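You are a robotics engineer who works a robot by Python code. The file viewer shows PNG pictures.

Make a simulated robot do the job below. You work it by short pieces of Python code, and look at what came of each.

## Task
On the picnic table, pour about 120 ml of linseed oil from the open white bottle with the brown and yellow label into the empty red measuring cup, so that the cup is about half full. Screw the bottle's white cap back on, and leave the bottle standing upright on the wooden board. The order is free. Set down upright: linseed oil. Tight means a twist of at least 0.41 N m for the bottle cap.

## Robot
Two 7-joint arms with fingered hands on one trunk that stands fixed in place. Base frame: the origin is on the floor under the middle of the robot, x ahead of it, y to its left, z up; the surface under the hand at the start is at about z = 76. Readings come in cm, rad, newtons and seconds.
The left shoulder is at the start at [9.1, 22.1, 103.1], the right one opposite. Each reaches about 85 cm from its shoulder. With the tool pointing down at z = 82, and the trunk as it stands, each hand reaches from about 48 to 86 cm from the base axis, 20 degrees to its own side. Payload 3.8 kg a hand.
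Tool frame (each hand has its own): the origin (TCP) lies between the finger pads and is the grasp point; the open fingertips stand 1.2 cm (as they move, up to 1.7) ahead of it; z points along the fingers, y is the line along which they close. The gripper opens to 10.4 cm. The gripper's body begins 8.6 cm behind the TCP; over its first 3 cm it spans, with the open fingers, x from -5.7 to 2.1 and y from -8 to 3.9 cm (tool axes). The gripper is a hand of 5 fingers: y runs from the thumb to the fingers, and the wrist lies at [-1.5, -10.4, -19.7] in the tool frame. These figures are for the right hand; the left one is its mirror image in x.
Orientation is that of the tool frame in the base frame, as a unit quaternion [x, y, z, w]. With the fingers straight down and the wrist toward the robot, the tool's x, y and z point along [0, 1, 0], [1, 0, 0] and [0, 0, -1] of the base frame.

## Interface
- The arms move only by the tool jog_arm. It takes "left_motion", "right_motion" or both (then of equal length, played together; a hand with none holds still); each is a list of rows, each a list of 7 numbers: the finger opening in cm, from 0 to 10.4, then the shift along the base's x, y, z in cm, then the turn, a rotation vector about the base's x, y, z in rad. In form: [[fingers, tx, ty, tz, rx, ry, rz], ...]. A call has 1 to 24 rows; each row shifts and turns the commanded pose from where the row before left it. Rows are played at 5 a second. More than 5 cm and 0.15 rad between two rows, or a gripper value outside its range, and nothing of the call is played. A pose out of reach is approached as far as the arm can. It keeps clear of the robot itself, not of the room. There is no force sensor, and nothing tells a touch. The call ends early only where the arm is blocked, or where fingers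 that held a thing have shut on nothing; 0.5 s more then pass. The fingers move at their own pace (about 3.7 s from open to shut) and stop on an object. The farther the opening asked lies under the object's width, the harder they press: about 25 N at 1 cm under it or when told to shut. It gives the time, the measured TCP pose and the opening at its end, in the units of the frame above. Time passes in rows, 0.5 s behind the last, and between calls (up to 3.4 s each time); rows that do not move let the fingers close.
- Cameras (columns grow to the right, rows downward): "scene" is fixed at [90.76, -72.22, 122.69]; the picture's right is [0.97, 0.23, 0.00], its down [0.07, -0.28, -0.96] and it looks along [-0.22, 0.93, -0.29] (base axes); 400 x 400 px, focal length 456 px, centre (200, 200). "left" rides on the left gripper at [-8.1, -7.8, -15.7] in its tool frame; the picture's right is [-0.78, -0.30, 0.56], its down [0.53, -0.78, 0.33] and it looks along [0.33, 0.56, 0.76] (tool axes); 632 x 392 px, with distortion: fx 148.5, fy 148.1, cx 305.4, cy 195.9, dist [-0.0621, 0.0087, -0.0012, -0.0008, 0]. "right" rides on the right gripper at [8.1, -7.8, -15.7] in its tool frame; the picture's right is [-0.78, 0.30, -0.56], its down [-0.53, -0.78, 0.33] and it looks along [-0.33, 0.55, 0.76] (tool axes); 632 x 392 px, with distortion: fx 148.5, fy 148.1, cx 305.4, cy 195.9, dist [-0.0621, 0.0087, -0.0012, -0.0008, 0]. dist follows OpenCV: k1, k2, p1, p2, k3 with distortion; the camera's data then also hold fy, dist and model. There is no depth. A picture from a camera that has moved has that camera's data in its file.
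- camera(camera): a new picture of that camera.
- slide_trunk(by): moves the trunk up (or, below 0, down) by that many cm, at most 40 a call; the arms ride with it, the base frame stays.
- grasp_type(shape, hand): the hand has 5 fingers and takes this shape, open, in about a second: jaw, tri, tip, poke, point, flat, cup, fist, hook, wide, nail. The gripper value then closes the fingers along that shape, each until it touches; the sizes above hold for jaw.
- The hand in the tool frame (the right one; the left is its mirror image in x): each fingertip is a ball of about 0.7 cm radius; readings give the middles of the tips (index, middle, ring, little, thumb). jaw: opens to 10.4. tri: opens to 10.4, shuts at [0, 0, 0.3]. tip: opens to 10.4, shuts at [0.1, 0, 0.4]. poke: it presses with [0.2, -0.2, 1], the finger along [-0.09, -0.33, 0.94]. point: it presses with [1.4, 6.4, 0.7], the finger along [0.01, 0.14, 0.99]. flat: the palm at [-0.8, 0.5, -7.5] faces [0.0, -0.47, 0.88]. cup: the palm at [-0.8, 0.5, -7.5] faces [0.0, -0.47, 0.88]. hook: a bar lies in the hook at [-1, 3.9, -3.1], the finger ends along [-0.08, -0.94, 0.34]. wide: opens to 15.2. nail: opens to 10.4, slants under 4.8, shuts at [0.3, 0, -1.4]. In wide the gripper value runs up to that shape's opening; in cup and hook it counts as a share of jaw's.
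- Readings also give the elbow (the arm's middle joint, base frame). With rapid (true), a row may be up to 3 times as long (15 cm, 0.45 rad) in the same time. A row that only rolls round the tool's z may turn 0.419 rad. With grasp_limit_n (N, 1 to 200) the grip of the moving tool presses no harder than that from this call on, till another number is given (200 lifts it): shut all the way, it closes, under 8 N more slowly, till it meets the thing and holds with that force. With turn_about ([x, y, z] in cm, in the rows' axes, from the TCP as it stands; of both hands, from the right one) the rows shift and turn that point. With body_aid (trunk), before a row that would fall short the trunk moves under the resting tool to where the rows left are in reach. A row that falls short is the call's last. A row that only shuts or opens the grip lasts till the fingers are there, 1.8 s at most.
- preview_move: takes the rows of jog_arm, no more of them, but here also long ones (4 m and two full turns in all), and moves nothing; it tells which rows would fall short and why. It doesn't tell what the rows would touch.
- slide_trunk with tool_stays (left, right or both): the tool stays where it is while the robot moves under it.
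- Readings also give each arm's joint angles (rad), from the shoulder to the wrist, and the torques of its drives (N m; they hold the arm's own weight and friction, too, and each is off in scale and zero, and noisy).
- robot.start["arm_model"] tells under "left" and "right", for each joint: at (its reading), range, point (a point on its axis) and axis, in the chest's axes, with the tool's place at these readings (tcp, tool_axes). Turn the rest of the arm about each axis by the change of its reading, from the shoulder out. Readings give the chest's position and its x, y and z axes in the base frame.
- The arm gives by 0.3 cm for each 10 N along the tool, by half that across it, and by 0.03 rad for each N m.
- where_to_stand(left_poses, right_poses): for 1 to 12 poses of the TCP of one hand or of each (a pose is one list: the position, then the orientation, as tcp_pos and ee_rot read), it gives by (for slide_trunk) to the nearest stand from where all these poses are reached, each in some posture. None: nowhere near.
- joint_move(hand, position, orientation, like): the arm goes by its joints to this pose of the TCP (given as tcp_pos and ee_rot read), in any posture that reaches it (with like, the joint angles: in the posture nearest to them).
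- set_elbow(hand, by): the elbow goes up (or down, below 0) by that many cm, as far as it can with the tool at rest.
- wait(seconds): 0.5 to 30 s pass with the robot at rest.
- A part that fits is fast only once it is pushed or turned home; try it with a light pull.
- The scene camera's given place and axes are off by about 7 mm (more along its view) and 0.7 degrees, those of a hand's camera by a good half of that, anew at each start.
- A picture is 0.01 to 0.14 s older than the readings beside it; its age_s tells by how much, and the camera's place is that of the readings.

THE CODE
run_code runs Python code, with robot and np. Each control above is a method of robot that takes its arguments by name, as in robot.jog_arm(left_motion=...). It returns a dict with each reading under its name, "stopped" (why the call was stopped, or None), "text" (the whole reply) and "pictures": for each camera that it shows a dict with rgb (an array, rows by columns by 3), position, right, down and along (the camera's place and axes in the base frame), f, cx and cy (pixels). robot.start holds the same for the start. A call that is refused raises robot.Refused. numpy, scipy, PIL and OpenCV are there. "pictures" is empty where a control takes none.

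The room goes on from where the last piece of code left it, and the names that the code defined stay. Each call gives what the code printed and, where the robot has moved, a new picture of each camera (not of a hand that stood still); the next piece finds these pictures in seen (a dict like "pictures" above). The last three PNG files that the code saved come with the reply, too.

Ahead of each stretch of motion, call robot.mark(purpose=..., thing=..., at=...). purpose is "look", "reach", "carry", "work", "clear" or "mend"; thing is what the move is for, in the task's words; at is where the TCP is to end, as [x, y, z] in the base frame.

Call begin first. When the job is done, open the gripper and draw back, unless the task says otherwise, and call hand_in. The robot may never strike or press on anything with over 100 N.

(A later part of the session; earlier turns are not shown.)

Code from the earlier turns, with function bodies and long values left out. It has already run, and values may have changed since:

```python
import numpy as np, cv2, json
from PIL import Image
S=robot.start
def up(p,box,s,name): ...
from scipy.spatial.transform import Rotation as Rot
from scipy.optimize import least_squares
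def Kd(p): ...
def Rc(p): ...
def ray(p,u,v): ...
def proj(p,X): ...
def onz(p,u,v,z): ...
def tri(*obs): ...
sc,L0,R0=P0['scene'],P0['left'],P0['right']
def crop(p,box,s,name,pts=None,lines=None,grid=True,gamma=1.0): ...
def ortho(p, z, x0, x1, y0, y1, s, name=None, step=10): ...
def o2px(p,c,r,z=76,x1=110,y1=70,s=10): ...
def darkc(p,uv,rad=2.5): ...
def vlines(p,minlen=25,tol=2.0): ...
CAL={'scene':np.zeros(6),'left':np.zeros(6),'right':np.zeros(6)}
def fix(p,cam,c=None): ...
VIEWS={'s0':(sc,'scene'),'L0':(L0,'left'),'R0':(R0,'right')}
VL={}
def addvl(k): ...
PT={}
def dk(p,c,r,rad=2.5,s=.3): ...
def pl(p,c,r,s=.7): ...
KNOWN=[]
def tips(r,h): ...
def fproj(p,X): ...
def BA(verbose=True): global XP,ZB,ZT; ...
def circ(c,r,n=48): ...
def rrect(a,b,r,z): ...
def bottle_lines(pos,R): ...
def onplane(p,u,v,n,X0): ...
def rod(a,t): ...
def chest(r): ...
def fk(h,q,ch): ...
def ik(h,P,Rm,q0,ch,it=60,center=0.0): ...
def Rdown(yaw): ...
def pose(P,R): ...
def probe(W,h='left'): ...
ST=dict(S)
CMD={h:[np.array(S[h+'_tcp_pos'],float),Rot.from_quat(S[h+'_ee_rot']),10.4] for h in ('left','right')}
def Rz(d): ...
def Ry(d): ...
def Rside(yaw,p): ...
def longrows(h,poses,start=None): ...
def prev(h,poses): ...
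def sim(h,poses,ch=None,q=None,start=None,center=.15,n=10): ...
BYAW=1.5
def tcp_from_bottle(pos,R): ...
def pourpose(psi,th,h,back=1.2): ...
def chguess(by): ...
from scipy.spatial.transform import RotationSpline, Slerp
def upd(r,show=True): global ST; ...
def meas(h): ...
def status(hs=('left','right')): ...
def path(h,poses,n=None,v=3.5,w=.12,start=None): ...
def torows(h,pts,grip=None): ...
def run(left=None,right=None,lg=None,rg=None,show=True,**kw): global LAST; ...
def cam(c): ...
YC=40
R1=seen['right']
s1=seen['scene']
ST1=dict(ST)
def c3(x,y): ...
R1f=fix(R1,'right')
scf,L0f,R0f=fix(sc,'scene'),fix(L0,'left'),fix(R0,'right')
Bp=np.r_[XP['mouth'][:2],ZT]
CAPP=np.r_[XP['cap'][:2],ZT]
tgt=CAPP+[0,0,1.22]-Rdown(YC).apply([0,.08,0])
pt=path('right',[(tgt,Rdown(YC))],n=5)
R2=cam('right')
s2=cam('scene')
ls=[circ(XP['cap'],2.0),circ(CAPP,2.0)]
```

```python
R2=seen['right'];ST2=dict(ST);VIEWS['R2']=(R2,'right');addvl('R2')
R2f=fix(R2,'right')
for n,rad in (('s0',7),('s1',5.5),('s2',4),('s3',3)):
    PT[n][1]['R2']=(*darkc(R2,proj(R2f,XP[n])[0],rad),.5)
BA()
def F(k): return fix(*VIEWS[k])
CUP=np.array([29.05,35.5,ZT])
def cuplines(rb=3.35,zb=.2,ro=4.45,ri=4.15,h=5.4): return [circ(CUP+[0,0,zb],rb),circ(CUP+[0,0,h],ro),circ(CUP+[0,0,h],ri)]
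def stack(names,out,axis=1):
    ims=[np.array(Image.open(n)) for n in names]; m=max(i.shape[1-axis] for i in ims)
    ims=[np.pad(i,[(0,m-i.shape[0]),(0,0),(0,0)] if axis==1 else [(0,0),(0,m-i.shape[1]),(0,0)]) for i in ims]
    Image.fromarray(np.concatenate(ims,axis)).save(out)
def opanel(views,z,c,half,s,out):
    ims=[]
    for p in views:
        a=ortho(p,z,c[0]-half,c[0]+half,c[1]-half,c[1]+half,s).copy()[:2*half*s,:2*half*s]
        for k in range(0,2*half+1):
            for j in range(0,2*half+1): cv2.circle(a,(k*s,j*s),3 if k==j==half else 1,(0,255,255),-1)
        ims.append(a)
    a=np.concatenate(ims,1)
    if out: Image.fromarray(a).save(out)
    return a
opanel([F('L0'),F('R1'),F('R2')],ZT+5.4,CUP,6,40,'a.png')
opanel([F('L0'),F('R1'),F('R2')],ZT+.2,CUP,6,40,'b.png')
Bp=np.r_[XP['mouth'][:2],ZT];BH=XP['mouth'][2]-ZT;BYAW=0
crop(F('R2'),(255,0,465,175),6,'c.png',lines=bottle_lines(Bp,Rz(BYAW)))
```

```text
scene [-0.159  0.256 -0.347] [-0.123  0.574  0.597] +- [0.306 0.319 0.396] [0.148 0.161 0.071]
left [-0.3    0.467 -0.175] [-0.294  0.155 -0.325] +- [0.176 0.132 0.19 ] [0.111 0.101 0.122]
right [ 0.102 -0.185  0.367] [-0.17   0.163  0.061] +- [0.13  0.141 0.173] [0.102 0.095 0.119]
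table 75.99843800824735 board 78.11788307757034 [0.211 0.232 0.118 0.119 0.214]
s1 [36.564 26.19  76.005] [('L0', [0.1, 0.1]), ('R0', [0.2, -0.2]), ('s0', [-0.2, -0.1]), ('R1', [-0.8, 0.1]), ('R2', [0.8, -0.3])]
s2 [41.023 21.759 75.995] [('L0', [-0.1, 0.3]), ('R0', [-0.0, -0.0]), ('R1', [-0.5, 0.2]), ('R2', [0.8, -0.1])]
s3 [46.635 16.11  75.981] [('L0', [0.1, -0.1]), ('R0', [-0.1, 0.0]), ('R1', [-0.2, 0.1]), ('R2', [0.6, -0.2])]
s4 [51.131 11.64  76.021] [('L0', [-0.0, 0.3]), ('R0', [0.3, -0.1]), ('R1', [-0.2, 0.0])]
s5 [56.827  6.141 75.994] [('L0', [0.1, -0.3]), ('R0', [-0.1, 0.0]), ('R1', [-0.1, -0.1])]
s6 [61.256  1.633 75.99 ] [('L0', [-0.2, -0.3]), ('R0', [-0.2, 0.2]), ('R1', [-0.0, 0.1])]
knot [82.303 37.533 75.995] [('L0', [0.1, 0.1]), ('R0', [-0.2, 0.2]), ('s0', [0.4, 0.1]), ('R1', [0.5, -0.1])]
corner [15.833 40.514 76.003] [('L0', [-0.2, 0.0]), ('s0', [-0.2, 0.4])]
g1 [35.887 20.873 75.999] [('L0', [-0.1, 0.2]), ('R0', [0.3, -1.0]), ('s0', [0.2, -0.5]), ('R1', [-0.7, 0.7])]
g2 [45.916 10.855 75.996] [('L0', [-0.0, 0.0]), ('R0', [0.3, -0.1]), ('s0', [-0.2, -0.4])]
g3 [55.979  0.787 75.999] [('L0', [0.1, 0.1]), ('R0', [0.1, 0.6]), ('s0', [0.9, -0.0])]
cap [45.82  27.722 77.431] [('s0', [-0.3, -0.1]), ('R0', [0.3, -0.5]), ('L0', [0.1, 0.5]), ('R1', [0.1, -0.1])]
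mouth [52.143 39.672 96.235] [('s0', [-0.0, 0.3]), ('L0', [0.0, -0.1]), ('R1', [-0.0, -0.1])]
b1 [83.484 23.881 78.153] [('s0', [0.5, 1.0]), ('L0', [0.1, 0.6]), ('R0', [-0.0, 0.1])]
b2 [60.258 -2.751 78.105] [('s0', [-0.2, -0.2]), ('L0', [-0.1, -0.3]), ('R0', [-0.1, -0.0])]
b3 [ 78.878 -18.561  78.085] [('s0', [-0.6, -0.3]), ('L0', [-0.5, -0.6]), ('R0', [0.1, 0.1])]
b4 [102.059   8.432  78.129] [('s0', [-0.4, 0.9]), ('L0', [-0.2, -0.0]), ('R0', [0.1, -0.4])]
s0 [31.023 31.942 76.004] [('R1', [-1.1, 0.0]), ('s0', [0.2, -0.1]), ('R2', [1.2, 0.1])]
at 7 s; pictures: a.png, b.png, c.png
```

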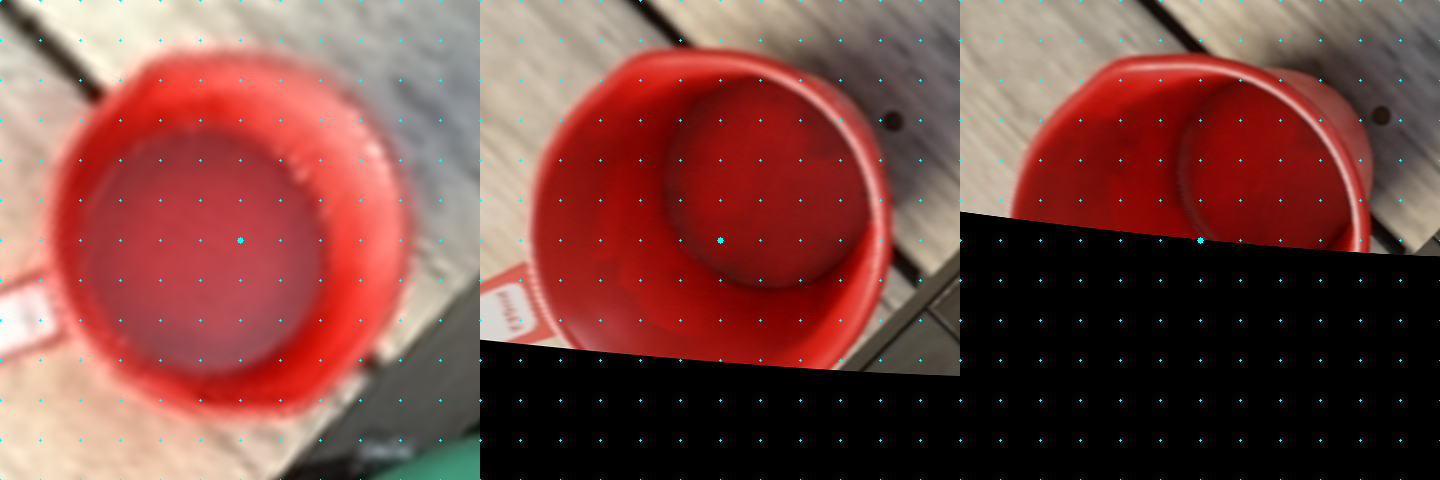

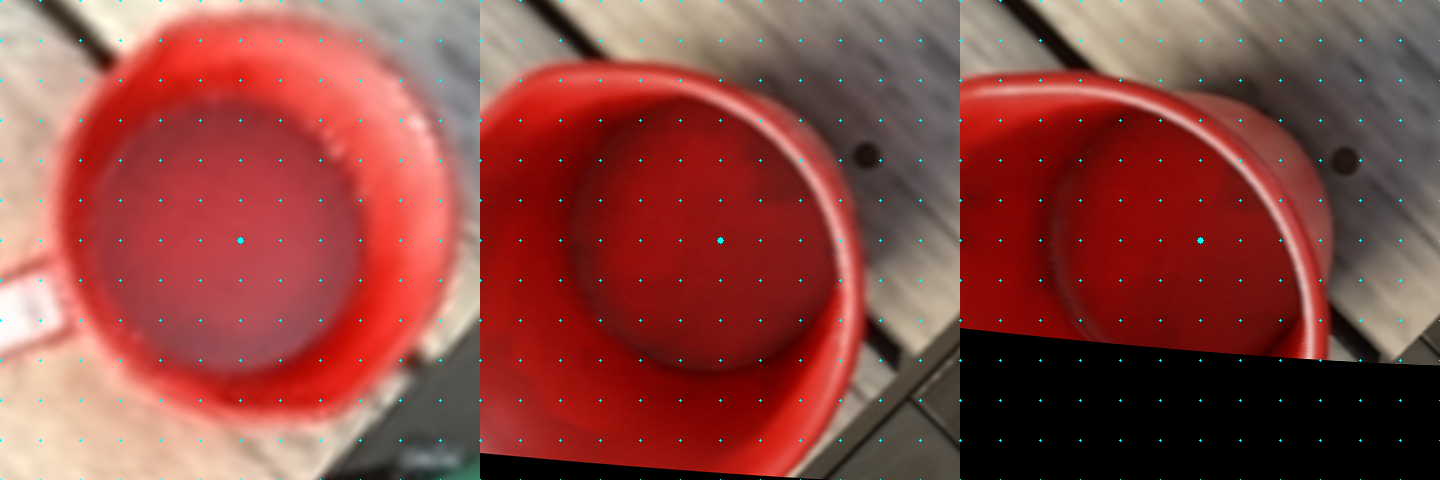

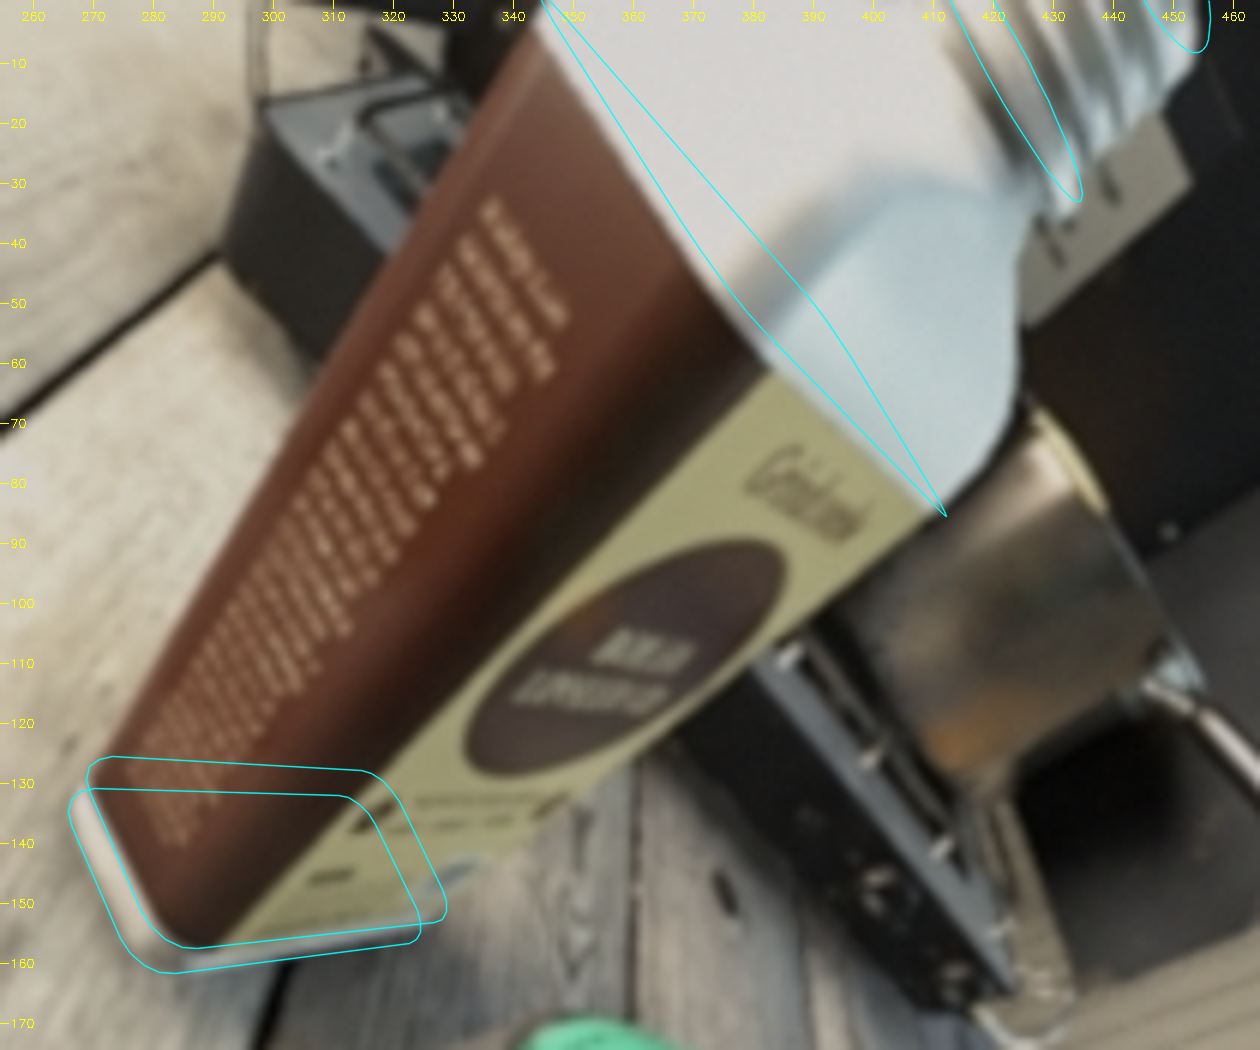

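```python
CUP=np.array([29.15,35.75,ZT]);Bp=np.array([52.15,39.6,ZT]);BH=20.2;BYAW=0;BB=2.77;BA_=5.6
def resync(*hs):
    for h in hs: P,R=meas(h); CMD[h]=[P,R,CMD[h][2]]
robot.mark(purpose='carry',thing="the bottle's white cap",at=[45.7,27.5,92.3])
r=robot.slide_trunk(by=15); upd(r); print(r['text'])
```

```text
t 9.2 chest [-0.29, 0.04, 120.45]
left [ 33.66  49.19 125.39] dP [-0.01 -0.03 15.01] dR deg [ 0.08 -0.08  0.  ] grip 10.38 
  q [0.257, 1.375, 0.845, 1.822, 1.482, -1.957, 0.112] tau [4.41, 9.85, 3.92, -0.61, 0.03, 1.0, -0.05] elb [5.8, 51.42, 116.92]
right [45.68 27.42 92.27] dP [ 0.02  -0.111 14.925] dR deg [ 0.1  -0.05 -0.05] grip 3.55 
  q [1.662, -0.267, -1.827, 1.169, -2.005, 0.895, -2.168] tau [9.96, 0.86, 7.34, 0.22, -0.4, -0.18, -0.02] elb [30.77, -11.47, 119.37]
time: 9.2
left_tcp_pos: [33.66, 49.19, 125.39]
left_ee_rot: [0.707, 0.707, 0.001, 0.0]
left_grip_width: 10.38
left_shape: jaw
left_fingertips: [[-0.61, 5.83, 0.36], [1.16, 5.92, 0.39], [2.76, 6.02, -0.05], [4.26, 5.65, -1.94], [0.02, -5.92, 0.21]]
left_joint angles: [0.257, 1.375, 0.845, 1.822, 1.482, -1.957, 0.112]
left_joint torques: [4.41, 9.85, 3.92, -0.61, 0.03, 1.0, -0.05]
left_elbow: [5.8, 51.42, 116.92]
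right_tcp_pos: [45.68, 27.42, 92.27]
right_ee_rot: [0.423, 0.906, 0.001, 0.0]
right_grip_width: 3.55
right_shape: tri
right_fingertips: [[1.02, 2.4, 0.32], [-0.77, 2.51, 0.36], [-2.49, -0.5, -6.59], [-3.67, -0.59, -7.09], [0.06, -2.4, 0.33]]
right_joint angles: [1.662, -0.267, -1.827, 1.169, -2.005, 0.895, -2.168]
right_joint torques: [9.96, 0.86, 7.34, 0.22, -0.4, -0.18, -0.02]
right_elbow: [30.77, -11.47, 119.37]
trunk travel left (down, up): [-27.4, 18.3]
chest position: [-0.29, 0.04, 120.45]
chest axes: [[0.996, -0.0001, -0.0889], [0.0001, 1.0, -0.0003], [0.0889, 0.0003, 0.996]]
at 9 s; pictures: scene, right, left
```

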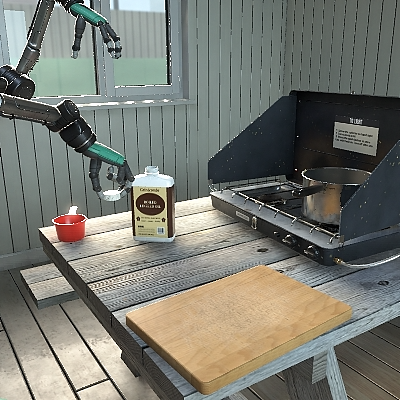

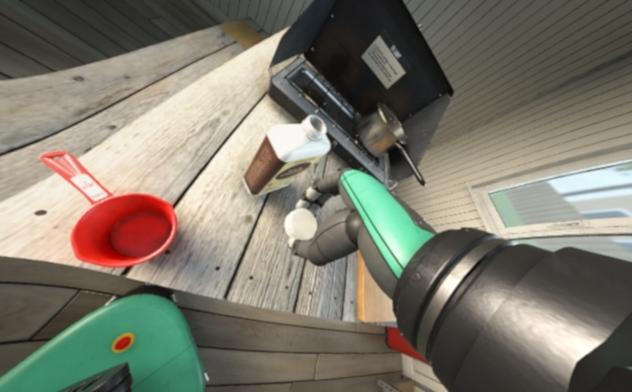

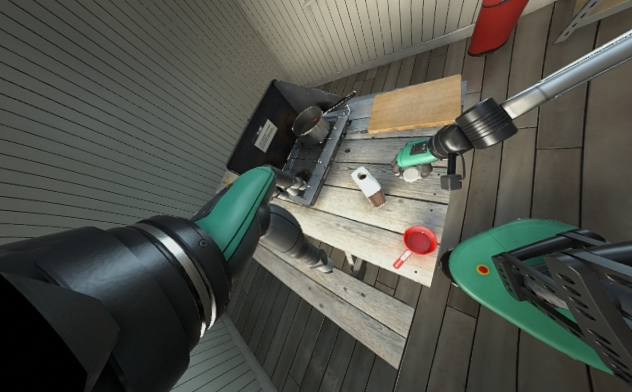

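```python
R3=seen['right'];L3=seen['left'];s3=seen['scene'];ST3=dict(ST)
for h in CMD: CMD[h][0]=CMD[h][0]+[0,0,15]
VIEWS['R3']=(R3,'right');VIEWS['L3']=(L3,'left');addvl('R3');addvl('L3')
def addobs(k,names,sig=.4):
    p=F(k)
    for n in names:
        X=XP[n]; uv=proj(p,X)[0]; e=proj(p,circ(X,1.3 if n=='knot' else .4,12)); rad=np.linalg.norm(e-uv,axis=1).max()+1.5
        c=darkc(p,uv,min(rad,6)); print(k,n,np.round(c-uv,1),end='; ')
        if np.isfinite(c).all(): PT[n][1][k]=(*c,sig)
    print()
addobs('R3',['s0','s1','s2','s3','s4','s5','s6'])
addobs('L3',['s1','knot'])
PT['s_1']=('t',{'R3':(*darkc(R3,(40,213),6),.6),'L0':dk(L0,282,884)})
BA(False); print(XP['mouth'],XP['s0'])
opanel([F('L0'),F('R1'),F('R3')],ZT+5.45,CUP,6,40,'a.png')
crop(F('R3'),(230,100,350,260),7,'b.png',lines=bottle_lines(Bp,Rz(BYAW))+[ST['right_tcp_pos']+meas('right')[1].apply(circ([.1,.1,z],2.0)) for z in (-.1,1.33)])
G_b=np.array([-1.0,0,9.3])
for PITCH in (10,20):
  g=tcp_from_bottle(Bp,Rz(BYAW))
  lp=[([40,44,108],Slerp([0,1],Rot.concatenate([CMD['left'][1],g[1]]))(.6)),(g[0]+[-7.5,0,5],g[1]),g,tcp_from_bottle(Bp+[0,0,4],Rz(BYAW)),tcp_from_bottle([46,44,ZT+5],Rz(-60))]+[tcp_from_bottle(*pourpose(-125,th,h)) for th,h in ((35,21),(60,15),(80,12),(100,10),(35,21))]+[tcp_from_bottle([55,25,ZT+7],Rz(-70)),tcp_from_bottle([70,-3,ZB],Rz(-55))]
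  print(PITCH);sim('left',lp,center=.02);prev('left',lp)
```

```text
R3 s0 [0.7 0.2]; R3 s1 [0.5 0.2]; R3 s2 [0.5 0.2]; R3 s3 [0.4 0.3]; R3 s4 [0.6 0.4]; R3 s5 [0.6 0.3]; R3 s6 [1.6 0.4]; 
L3 s1 [-0.3 -0. ]; L3 knot [-0.3 -0. ]; 
scene [-0.026  0.276 -0.451] [-0.142  0.603  0.598] +- [0.301 0.318 0.384] [0.148 0.16  0.071]
left [-0.471  0.452 -0.03 ] [-0.32   0.226 -0.344] +- [0.162 0.126 0.17 ] [0.097 0.079 0.116]
right [ 0.14  -0.273  0.504] [-0.118  0.062  0.106] +- [0.127 0.118 0.167] [0.095 0.082 0.115]
table 75.88983684505916 board 78.02100203116298 [0.206 0.227 0.106 0.1   0.21 ]
[52.308 39.792 96.166] [31.131 32.05  75.898]
10
[ 40  44 108] q [-0.18  0.28  0.88  2.49  0.71 -1.2   0.81] err 0.000 marg 0.02 elb [-2. 32. 93.] wr [ 19.  42. 116.] d 25.7
[43.6 39.6 90.3] q [-0.29 -0.4   0.43  2.14 -0.61 -0.2   1.91] err 0.000 marg 0.00 elb [-4. 12. 94.] wr [24. 29. 92.] d 35.2
[51.2 39.6 85.3] q [ 0.   -0.4   0.54  1.78 -1.15 -0.1   2.33] err 0.000 marg 0.00 elb [ 4. 12. 93.] wr [31. 29. 87.] d 43.6
[51.2 39.6 89.3] q [-0.1  -0.23  0.36  1.91 -0.98 -0.33  2.3 ] err 0.000 marg 0.02 elb [ 1. 16. 91.] wr [31. 29. 91.] d 40.7
[45.5 44.9 90.2] q [-0.52  1.13  0.17  1.47  0.11  0.65  2.39] err 0.000 marg 0.34 elb [ -1.  49. 109.] wr [27. 57. 92.] d 50.0
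[34.6 43.5 89.6] q [ 0.07  1.44 -0.36  1.28 -0.6   1.4   2.23] err 0.000 marg 0.61 elb [  6.  51. 115.] wr [ 35.  62. 102.] d 53.4
[36.  45.5 87.8] q [ 0.    1.81 -0.6   1.57 -0.32  0.87  1.85] err 0.000 marg 0.66 elb [  7.  51. 125.] wr [ 32.  58. 106.] d 48.1
[36.2 45.8 88.6] q [ 0.18  2.01 -0.83  1.88 -0.25  0.44  1.64] err 0.000 marg 0.55 elb [  5.  49. 131.] wr [ 29.  53. 108.] d 41.4
[35.7 45.1 90.4] q [ 0.33  2.14 -0.99  2.19 -0.29 -0.    1.48] err 0.000 marg 0.32 elb [  2.  48. 134.] wr [ 24.  47. 109.] d 33.7
[34.6 43.5 89.6] q [-0.02  1.4  -0.21  1.28 -0.67  1.42  2.27] err 0.000 marg 0.39 elb [  6.  51. 114.] wr [ 35.  62. 102.] d 53.4
[54.7 25.9 92.2] q [ 0.16  1.04 -0.43  1.62 -0.17  0.32  2.57] err 0.000 marg 0.39 elb [  7.  47. 105.] wr [38. 41. 94.] d 47.0
[69.4 -2.2 87.3] q [ 0.54 -0.1  -0.32  1.01 -0.42 -0.05  1.94] err 0.000 marg 0.30 elb [19. 18. 95.] wr [50.  8. 89.] d 57.1
left hand would fall short: row 2, 12 (row 2: the arm would meet the robot's body; short by 3.9 cm and 0.175 rad; another posture of the arm reaches the last pose; with body_aid the robot looks for a place from which the rows are in reach)
left fingertips at the last pose, as now bent (base frame): [[74.4, 0.8, 87.8], [74.3, 1.0, 86.1], [74.0, 1.7, 84.5], [72.5, 3.2, 83.4], [64.7, -5.7, 87.3]]
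20
[ 40  44 108] q [-0.21  0.42  0.86  2.49  0.66 -1.3   0.93] err 0.000 marg 0.02 elb [-2. 36. 95.] wr [ 20.  41. 118.] d 25.6
[43.6 39.6 90.3] q [-0.28 -0.38  0.41  2.22 -0.46 -0.45  1.64] err 0.003 marg 0.00 elb [-4. 12. 93.] wr [25. 29. 96.] d 33.0
[51.2 39.6 85.3] q [-0.08 -0.22  0.35  1.88 -0.81 -0.44  2.05] err 0.000 marg 0.05 elb [ 2. 17. 91.] wr [32. 29. 91.] d 41.6
[51.2 39.6 89.3] q [-0.12 -0.07  0.25  1.99 -0.74 -0.63  2.09] err 0.000 marg 0.20 elb [ 0. 21. 91.] wr [32. 29. 95.] d 38.8
[45.5 44.9 90.2] q [-0.87  1.34  0.36  1.58  0.39  0.53  2.17] err 0.000 marg 0.28 elb [  1.  51. 115.] wr [27. 56. 96.] d 48.0
[34.6 43.5 89.6] q [-0.72  1.44  0.47  1.46 -0.72  1.25  2.23] err 0.000 marg 0.22 elb [  4.  51. 116.] wr [ 33.  60. 105.] d 50.3
[36.  45.5 87.8] q [-0.66  1.13  0.65  1.74 -1.32  1.13  2.33] err 0.000 marg 0.45 elb [ -2.  49. 111.] wr [ 30.  55. 107.] d 44.6
[36.2 45.8 88.6] q [-0.62  0.87  0.74  2.02 -1.78  1.1   2.36] err 0.000 marg 0.49 elb [ -6.  46. 106.] wr [ 27.  50. 108.] d 38.1
[35.7 45.1 90.4] q [-0.57  0.55  0.73  2.29 -2.2   1.08  2.25] err 0.000 marg 0.22 elb [ -9.  39. 100.] wr [ 22.  44. 108.] d 31.1
[34.6 43.5 89.6] q [-0.16  1.    0.4   1.46 -1.27  1.6   2.46] err 0.000 marg 0.28 elb [  3.  47. 105.] wr [ 33.  60. 105.] d 50.3
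[54.7 25.9 92.2] q [ 0.23  1.16 -0.51  1.71 -0.54  0.19  2.94] err 0.000 marg 0.03 elb [  8.  48. 108.] wr [38. 40. 98.] d 45.2
[69.4 -2.2 87.3] q [ 0.7   0.15 -0.78  1.11 -0.43 -0.37  2.35] err 0.000 marg 0.10 elb [22. 24. 97.] wr [50.  7. 93.] d 55.8
left hand would fall short: row 12 (row 12: the arm would meet the other arm; short by 25.7 cm and 0.209 rad; another posture of the arm reaches the last pose; with body_aid the robot looks for a place from which the rows are in reach)
left fingertips at the last pose, as now bent (base frame): [[74.4, 0.7, 87.8], [74.2, 1.2, 86.1], [73.7, 2.0, 84.7], [72.2, 3.8, 83.9], [64.6, -5.7, 87.2]]
at 9 s; pictures: scene, a.png, b.png
```

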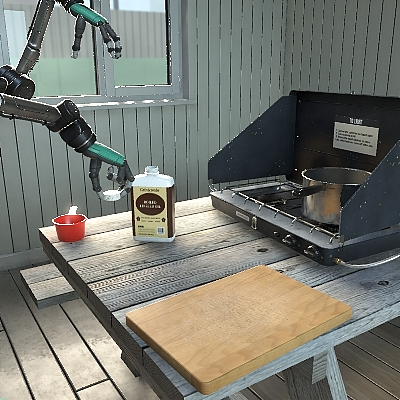

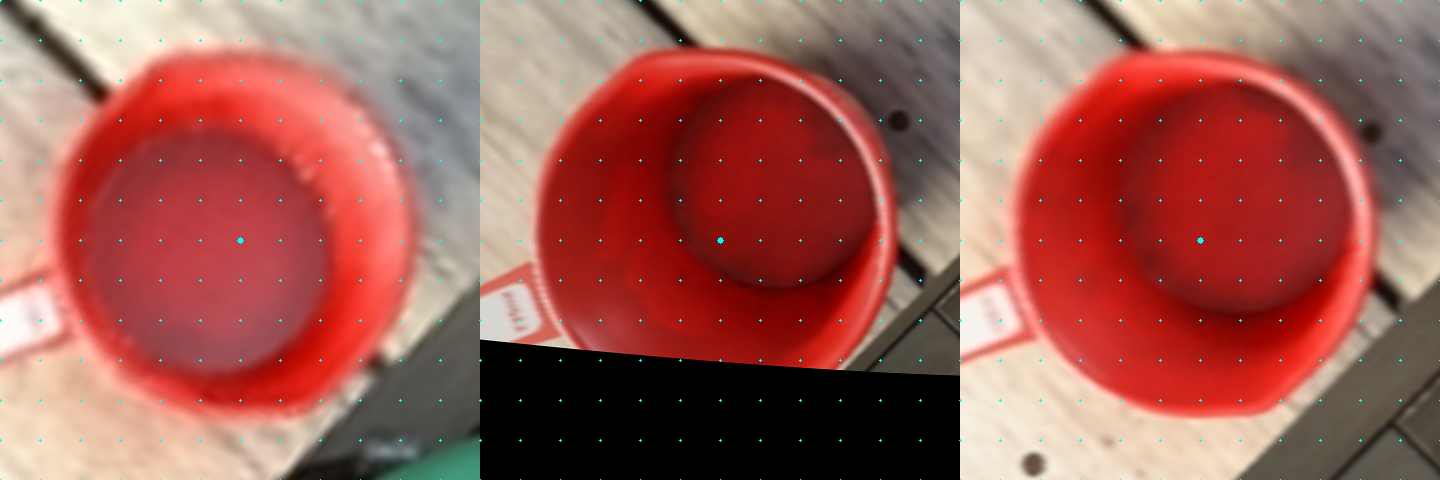

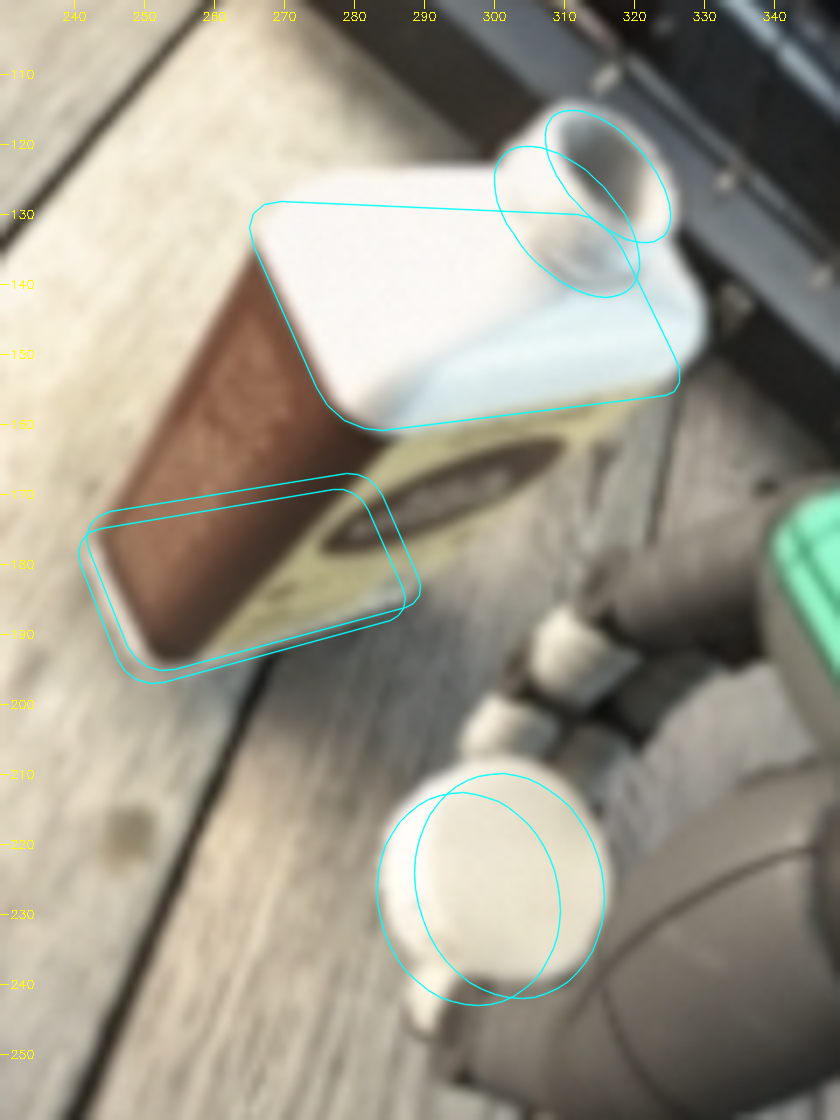

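```python
from scipy.sparse import lil_matrix
VOFF={}
def F(k): p,c=VIEWS[k]; return fix(p,c,CAL[c]+VOFF.get(k,np.zeros(6)))
def BA(verbose=False):
    global ZT,ZB,XP
    names=list(PT); cams=['scene','left','right']; vs=[k for k in VIEWS if VIEWS[k][1]!='scene']; o=20+6*len(vs)
    X0=[tri(*[(VIEWS[v][0],ob[0],ob[1]) for v,ob in PT[n][1].items()])[0] for n in names]
    x0=np.r_[np.concatenate([CAL[c] for c in cams]),76,78.1,np.zeros(6*len(vs)),np.concatenate(X0)]
    def voff(n6): return np.r_[n6[:3]+np.cross(n6[3:],[0,-3,-19]),n6[3:]]
    def res(x,show=False):
        C={c:x[6*i:6*i+6] for i,c in enumerate(cams)}; r=[]
        r+=list(C['scene']/np.r_[.45,.45,.8,[np.radians(.45)]*3])
        for c in cams[1:]: r+=list(C[c]/np.r_[.25,.25,.35,[np.radians(.28)]*3])
        r.append((x[18]-76)/.25)
        V={k:x[20+6*i:26+6*i] for i,k in enumerate(vs)}
        for k in vs: r+=list(V[k]/np.r_[[.05]*3,[np.radians(.12)]*3])
        Fv={k:fix(p,c,C[c]+(voff(V[k]) if k in V else 0)) for k,(p,c) in VIEWS.items()}
        for k,(N,W) in VL.items():
            e=W*(N@Rc(Fv[k])[2])/.45; r+=list(np.sign(e)*np.sqrt(np.log1p(e*e)))
        for i,n in enumerate(names):
            X=x[o+3*i:o+3+3*i]; kind,ob=PT[n]
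            if kind=='t': r.append((X[2]-x[18])/.04)
            if kind=='b': r.append((X[2]-x[19])/.08)
            es=[]
            for v,q in ob.items():
                e=fproj(Fv[v],X)[0]-q[:2]; r+=list(e/q[2]); es.append((v,np.round(e,1).tolist()))
            if show: print(n,X,es)
        for p,c,X,u,w,s in KNOWN:
            e=fproj(fix(p,c,C[c]),X)[0]-[u,w]; r+=list(e/s)
            if show: print('known',c,e)
        if show: print({k:np.round(np.r_[v[:3],np.degrees(v[3:])],2).tolist() for k,v in V.items()})
        return np.array(r)
    s=least_squares(res,x0,x_scale=np.r_[[.3,.3,.3,.005,.005,.005]*3,.3,.3,[.1,.1,.1,.002,.002,.002]*len(vs),np.ones(len(x0)-o)*.3],max_nfev=15)
    sd=np.sqrt(np.diag(np.linalg.inv(s.jac.T@s.jac)))
    for i,c in enumerate(cams): CAL[c]=s.x[6*i:6*i+6]; print(c,CAL[c][:3],np.degrees(CAL[c][3:]),'+-',sd[6*i:6*i+3],np.degrees(sd[6*i+3:6*i+6]))
    for i,k in enumerate(vs): VOFF[k]=voff(s.x[20+6*i:26+6*i])
    ZT,ZB=s.x[18:20]; print('table',ZT,'board',ZB,sd[18:20])
    XP={n:s.x[o+3*i:o+3+3*i] for i,n in enumerate(names)}
    if verbose: res(s.x,True)
del PT['s6'][1]['R3']
PT['mouth'][1]['R3']=(316.3,123.7,.5)
KNOWN=[(sc,'scene',tips(S,'right')[4],85.3,150,.7),(s1,'scene',tips(ST1,'right')[4],97.7,230.2,.6),(sc,'scene',tips(S,'left')[4],78.8,109.2,.6)]
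BA(); print(XP['mouth'],XP['s0'],XP['cap'])
Bp=np.r_[XP['mouth'][:2],ZT];BH=XP['mouth'][2]-ZT;LIP=np.array([1.55,0,BH])
CUP=np.r_[XP['s0'][:2]+[-1.85,3.8],ZT]; print(Bp,BH,CUP)
PITCH=20
g=tcp_from_bottle(Bp,Rz(BYAW))
lp=[([41,44.5,107],Slerp([0,1],Rot.concatenate([CMD['left'][1],g[1]]))(.6)),(g[0]+[-7.5,0,4],g[1])]
pl_=path('left',lp,w=.125); pr=path('right',[([49,12,92.3],Rdown(45))],n=9); pr=pr+[pr[-1]]*(len(pl_)-9)
rows=np.array(torows('left',pl_)); print(len(rows),np.linalg.norm(rows[:,1:4],axis=1).max(),np.linalg.norm(rows[:,4:],axis=1).max())
t=robot.preview_move(left_motion=torows('left',pl_),right_motion=torows('right',pr))['text'];print(t)
if 'short' not in t:
    robot.mark(purpose='reach',thing='linseed oil bottle',at=list(map(float,g[0])))
    run(left=pl_,right=pr)
```

```text
scene [-0.15   0.177 -0.504] [-0.128  0.564  0.593] +- [0.246 0.24  0.354] [0.122 0.128 0.065]
left [-0.313  0.378 -0.264] [-0.294  0.213 -0.299] +- [0.145 0.137 0.135] [0.121 0.108 0.136]
right [ 0.161 -0.093  0.262] [-0.063  0.208  0.054] +- [0.116 0.108 0.098] [0.108 0.112 0.123]
table 76.08698011084908 board 78.21479224492519 [0.114 0.161]
[52.092 39.609 96.348] [31.031 31.825 76.089] [45.803 27.631 77.487]
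[52.092 39.609 76.087] 20.260847554950857 [29.181 35.625 76.087]
18 3.198016595416993 0.12218141596232142
every row is in reach
left fingertips at the last pose, as now bent (base frame): [[44.0, 45.4, 89.8], [43.5, 45.5, 88.2], [42.6, 45.6, 86.7], [40.3, 45.3, 86.0], [43.7, 33.7, 89.3]]
right fingertips at the last pose, as now bent (base frame): [[50.0, 14.3, 91.9], [51.3, 13.1, 91.9], [50.4, 9.8, 98.9], [51.2, 8.9, 99.4], [47.3, 10.2, 92.0]]
t 14.7 chest [-0.33, -0.07, 120.33]
left [43.75 39.52 89.3 ] dP [ 0.158 -0.089 -0.087] dR deg [ 0.04  0.2  -0.25] grip 10.38 
  q [-0.407, 0.019, 0.223, 2.199, -0.742, -0.651, 2.251] tau [1.3, 2.3, 1.16, 7.57, -0.48, 0.71, -0.18] elb [-7.84, 23.28, 92.74]
right [49.16 11.87 92.19] dP [ 0.16 -0.13 -0.11] dR deg [ 0.03  0.36 -0.18] grip 3.44 
  q [1.581, 0.276, -1.703, 1.602, -2.065, 0.895, -2.414] tau [10.3, 0.7, 8.94, 1.3, -0.4, -0.34, -0.01] elb [32.05, -27.47, 117.23]
at 15 s; pictures: scene, right, left
```

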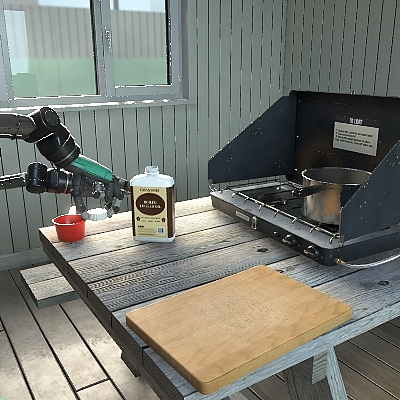

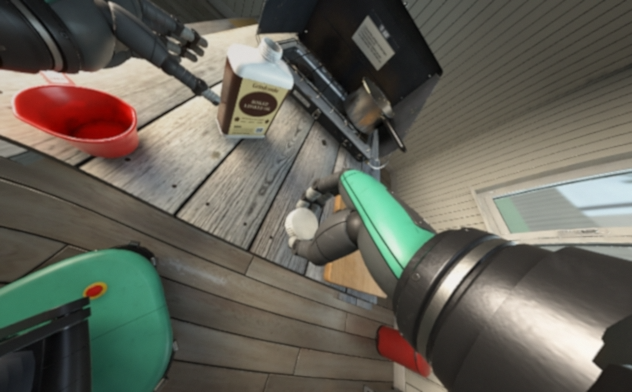

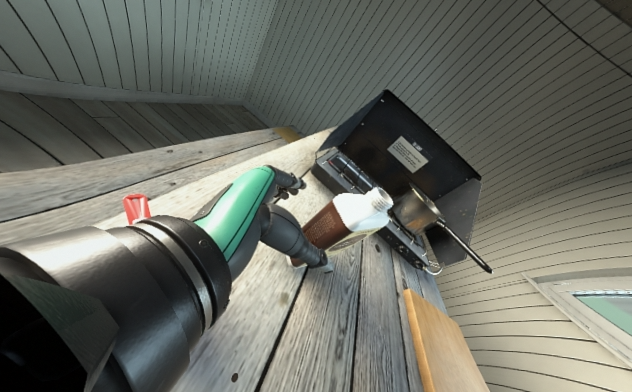

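```python
R4=seen['right'];L4=seen['left'];ST4=dict(ST)
VIEWS['R4']=(R4,'right');VIEWS['L4']=(L4,'left');addvl('R4');addvl('L4')
addobs('R4',['s1','s2','s3','s4']);addobs('L4',['s1','s2','s3','knot'])
BA();print(XP['mouth'],XP['s0'])
crop(F('L4'),(260,160,410,285),8,'a.png',lines=bottle_lines(Bp,Rz(BYAW)),pts=tips(ST,'left'))
crop(F('R4'),(0,0,310,180),4,'b.png',lines=bottle_lines(Bp,Rz(BYAW))+cuplines(),pts=tips(ST,'left'))
```

```text
R4 s1 [1.  0.8]; R4 s2 [0.8 0.6]; R4 s3 [0.6 0.5]; R4 s4 [0.5 0.6]; 
L4 s1 [ 3.1 -0.9]; Traceback (most recent call last):
  File "code20", line 4, in <module>
    addobs('R4',['s1','s2','s3','s4']);addobs('L4',['s1','s2','s3','knot'])
                                       ~~~~~~^^^^^^^^^^^^^^^^^^^^^^^^^^^^^^
  File "code18", line 9, in addobs
    c=darkc(p,uv,min(rad,6)); print(k,n,np.round(c-uv,1),end='; ')
  File "code4", line 7, in darkc
    G=g[V,U]; d=np.hypot(U-u,V-v); bg=np.median(G[(d>rad)&(d<rad+2.5)])
      ~^^^^^
IndexError: index 400 is out of bounds for axis 0 with size 392
at 15 s; pictures: none, as the robot has not moved
```

```python
BA();print(XP['mouth'],XP['s0'])
crop(F('L4'),(260,160,410,285),8,'a.png',lines=bottle_lines(Bp,Rz(BYAW)),pts=tips(ST,'left'))
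crop(F('R4'),(0,0,310,180),4,'b.png',lines=bottle_lines(Bp,Rz(BYAW))+cuplines(),pts=tips(ST,'left'))
```

```text
scene [-0.059  0.18  -0.702] [-0.113  0.573  0.577] +- [0.232 0.24  0.335] [0.121 0.119 0.062]
left [-0.507  0.284 -0.333] [-0.359  0.24  -0.327] +- [0.087 0.074 0.112] [0.088 0.089 0.092]
right [ 0.25  -0.165  0.237] [-0.013  0.18   0.053] +- [0.081 0.081 0.094] [0.091 0.099 0.099]
table 76.09344370906827 board 78.2309033049709 [0.103 0.153]
[52.197 39.666 96.425] [31.084 31.862 76.095]
at 15 s; pictures: a.png, b.png
```

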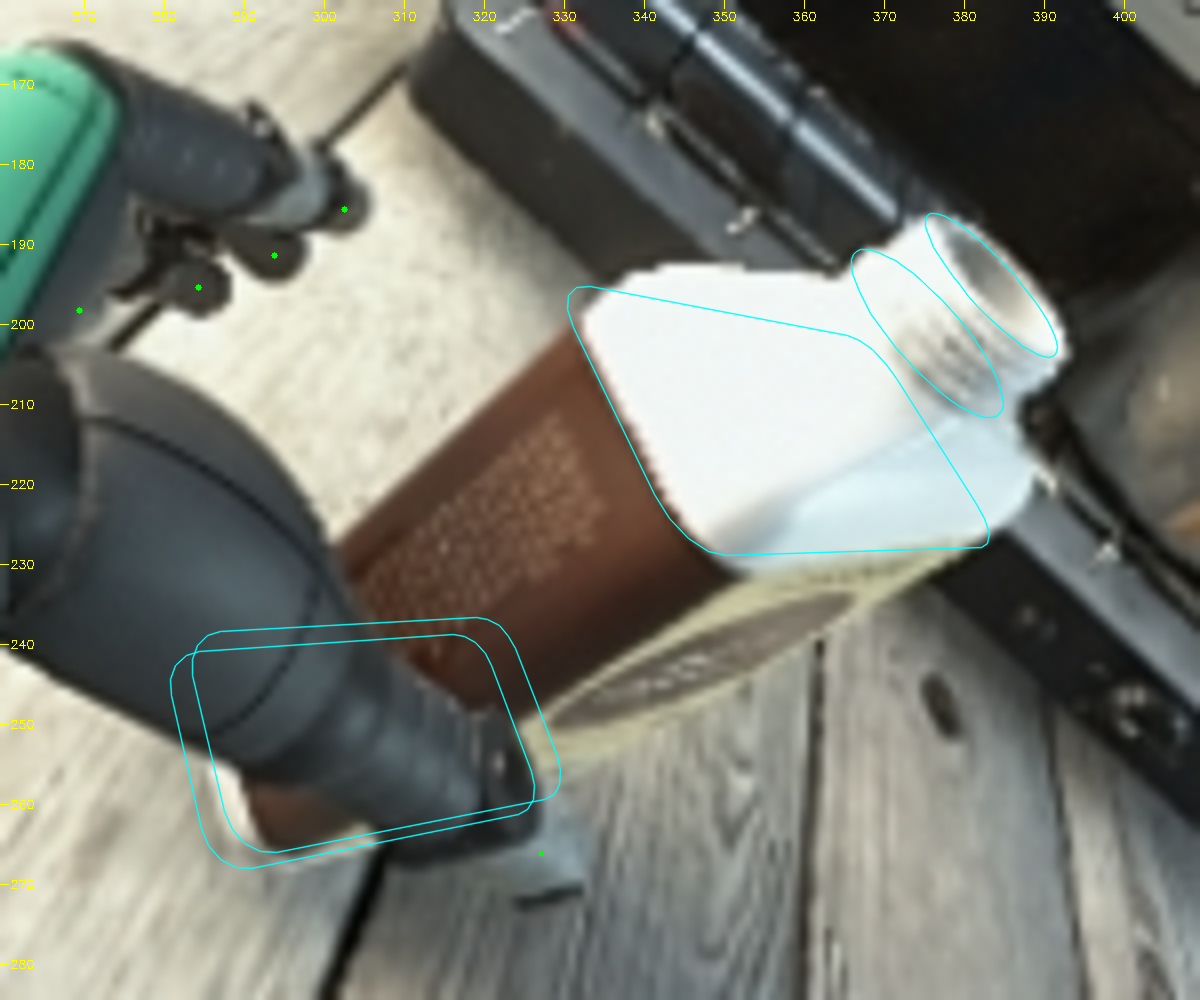

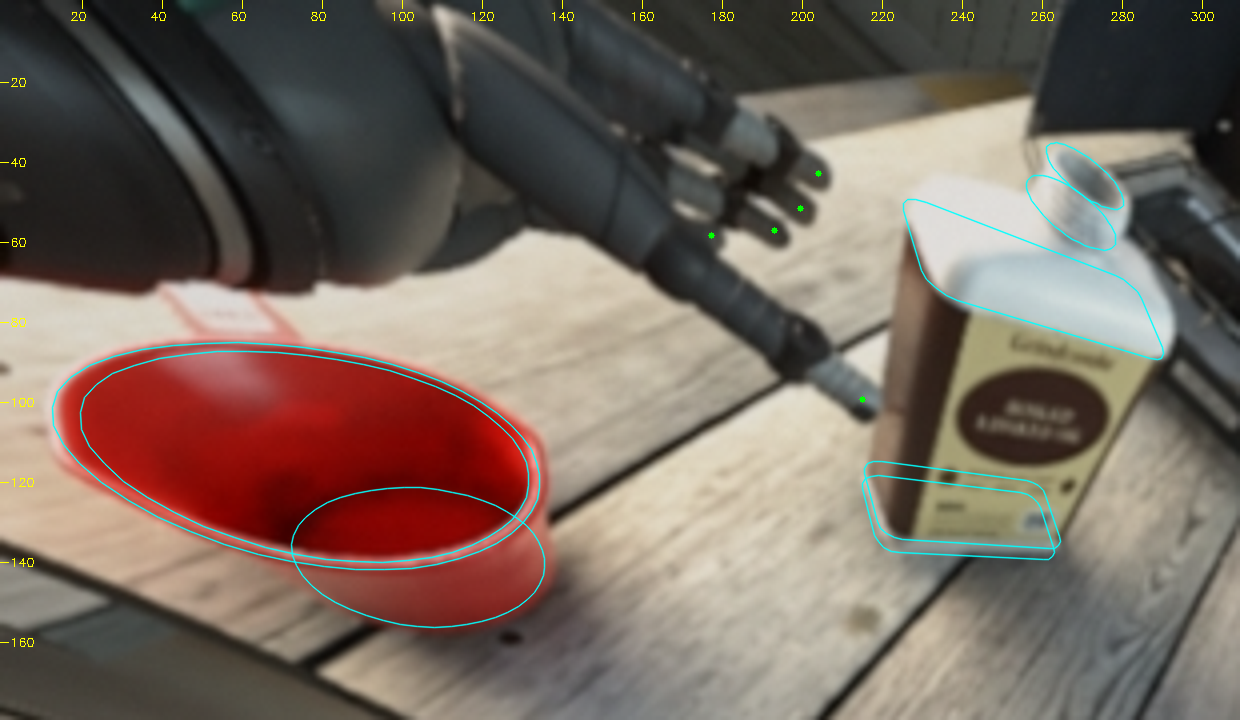

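```python
Bp=np.array([52.18,39.58,ZT]);BH=20.28;LIP=np.array([1.55,0,BH]);CUP=np.array([29.25,35.65,ZT])
g=tcp_from_bottle(Bp,Rz(BYAW))
pt=path('left',[g],n=6)
t=robot.preview_move(left_motion=torows('left',pt,8.2))['text'];print(t)
robot.mark(purpose='reach',thing='linseed oil bottle',at=list(map(float,g[0])))
if 'short' not in t:
    run(left=pt+[pt[-1]]*2,lg=[8.2]*6+[3.5]*2); print(ST['left_fingertips'])
L5=cam('left');R5=cam('right');ST5=dict(ST)
crop(L5,(260,130,450,285),6,'a.png',lines=bottle_lines(Bp,Rz(BYAW)),pts=tips(ST,'left'))
crop(R5,(0,0,310,180),4,'b.png',lines=bottle_lines(Bp,Rz(BYAW))+cuplines(),pts=tips(ST,'left'))
```

```text
every row is in reach
left fingertips at the last pose, as now bent (base frame): [[51.6, 45.4, 85.8], [51.1, 45.5, 84.2], [50.2, 45.6, 82.7], [47.9, 45.3, 82.0], [51.3, 33.7, 85.3]]
t 17.9 chest [-0.36, -0.06, 120.36]
left [51.11 39.62 85.39] dP [-0.07   0.04  -0.003] dR deg [ 0.26  0.11 -0.38] grip 4.37 
  q [-0.171, 0.223, 0.066, 1.881, -0.857, -0.749, 2.517] tau [3.83, 3.31, 1.26, 6.22, -0.51, 0.58, 0.04] elb [-0.9, 28.79, 91.91]
[[-0.64, 3.0, 0.36], [1.11, 2.91, 0.43], [2.77, 2.88, -0.03], [4.28, 2.65, -1.27], [0.0, -3.5, 0.36]]
at 18 s; pictures: scene, left, a.png, b.png
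```

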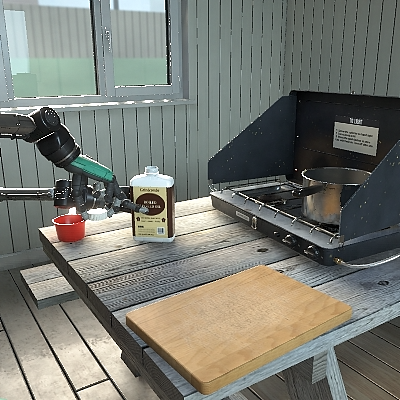

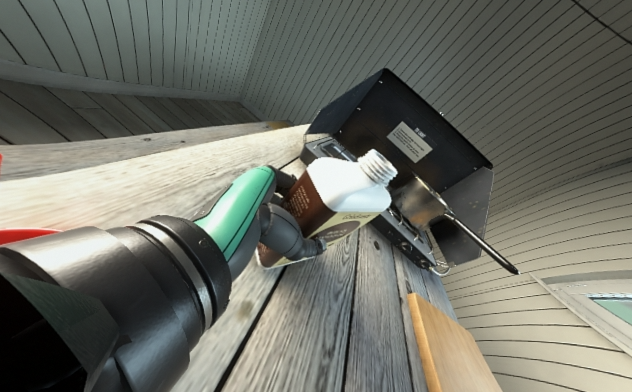

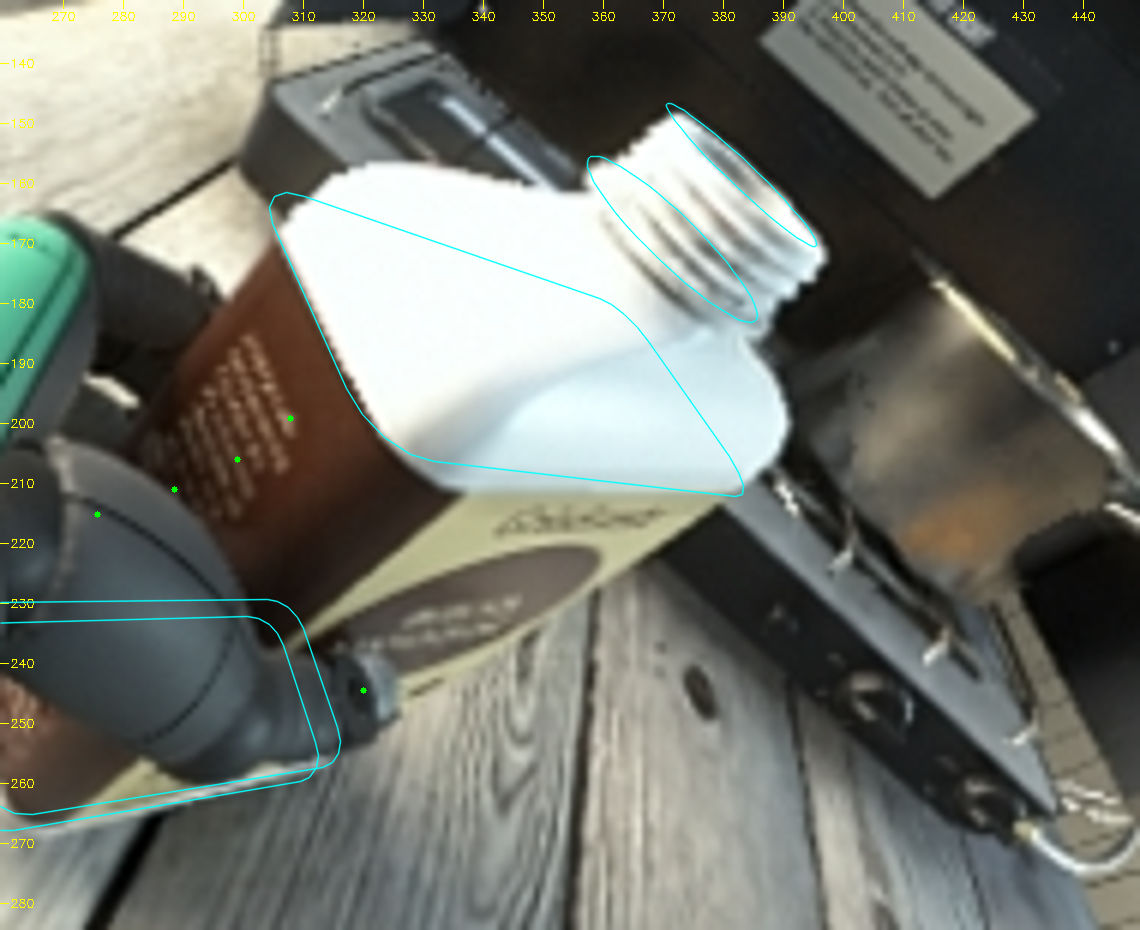

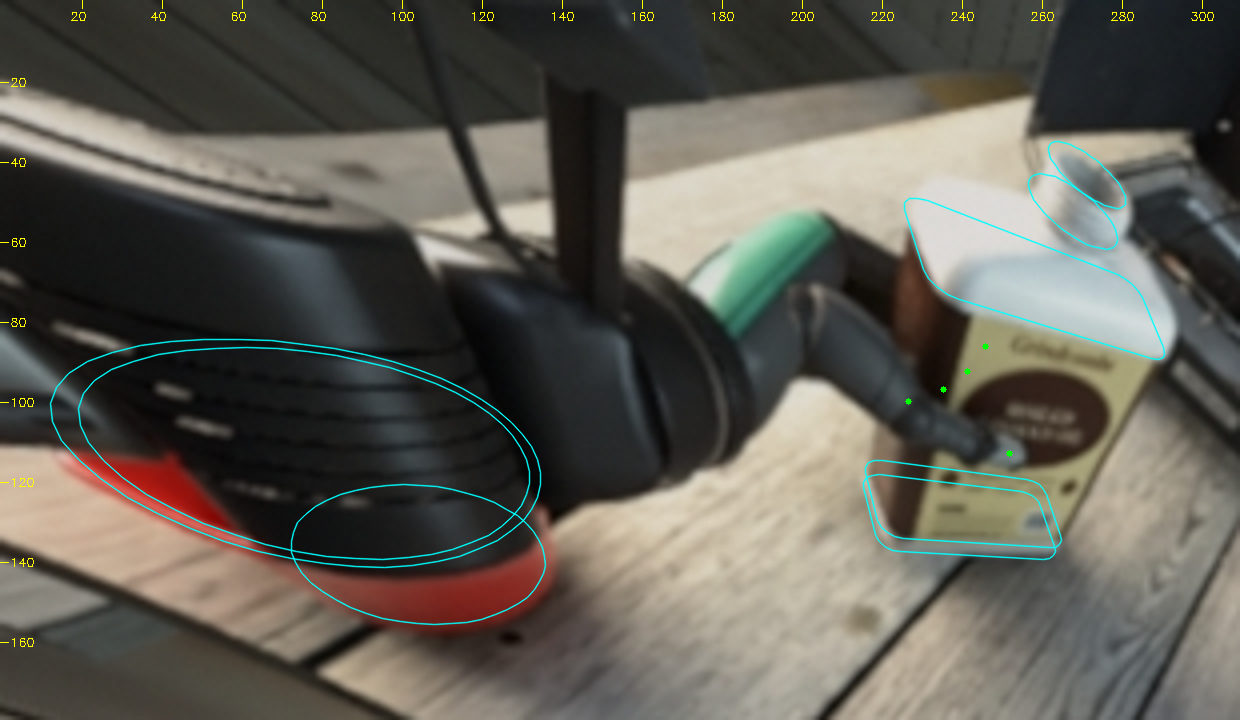

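```python
L5raw=seen['left']
robot.mark(purpose='carry',thing='linseed oil bottle',at=[34.6,43.5,89.6])
pt=path('left',[(g[0]+[0,0.3,4],g[1])],n=4)
run(left=pt,lg=3.5); print(ST['left_fingertips'])
L6=cam('left');ST6=dict(ST)
def bottle_now(G=None):
    P,R=meas('left'); Rb=R*Ry(90+PITCH).inv(); return P-Rb.apply(G_b),Rb
G_b=np.array([-1.05,0.18,9.3])
crop(L6,(250,130,420,285),6,'a.png',lines=bottle_lines(*bottle_now()),pts=tips(ST,'left'))
crop(cam('scene'),(100,130,200,260),7,'b.png',lines=bottle_lines(*bottle_now()))
def Jz(st,h='left',off=None):
    p,R,pts,axs=fk(h,st[h+'_joint angles'],chest(st)); p=p if off is None else p+off
    return np.cross(axs,p-pts)[:,2]/100
print(Jz(ST,off=np.array([1,0,0])),np.array(ST['left_joint torques'])-ST5['left_joint torques'])
```

```text
t 19.9 chest [-0.29, 0.07, 120.27]
left [51.18 39.98 89.54] dP [0.    0.1   0.147] dR deg [ 0.13  0.36 -0.19] grip 4.32 
  q [-0.169, 0.265, 0.08, 2.002, -0.723, -0.84, 2.393] tau [6.66, 4.36, 3.04, 10.09, -1.27, 1.45, 0.13] elb [-0.45, 30.26, 91.95]
[[-0.54, 2.93, 0.4], [1.11, 2.91, 0.43], [2.77, 2.88, -0.03], [4.28, 2.65, -1.27], [0.0, -3.5, 0.36]]
[ 0.485  0.171  0.171  0.51  -0.11   0.122  0.042] [ 2.83  1.05  1.78  3.87 -0.76  0.87  0.09]
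at 20 s; pictures: scene, left, a.png, b.png
```

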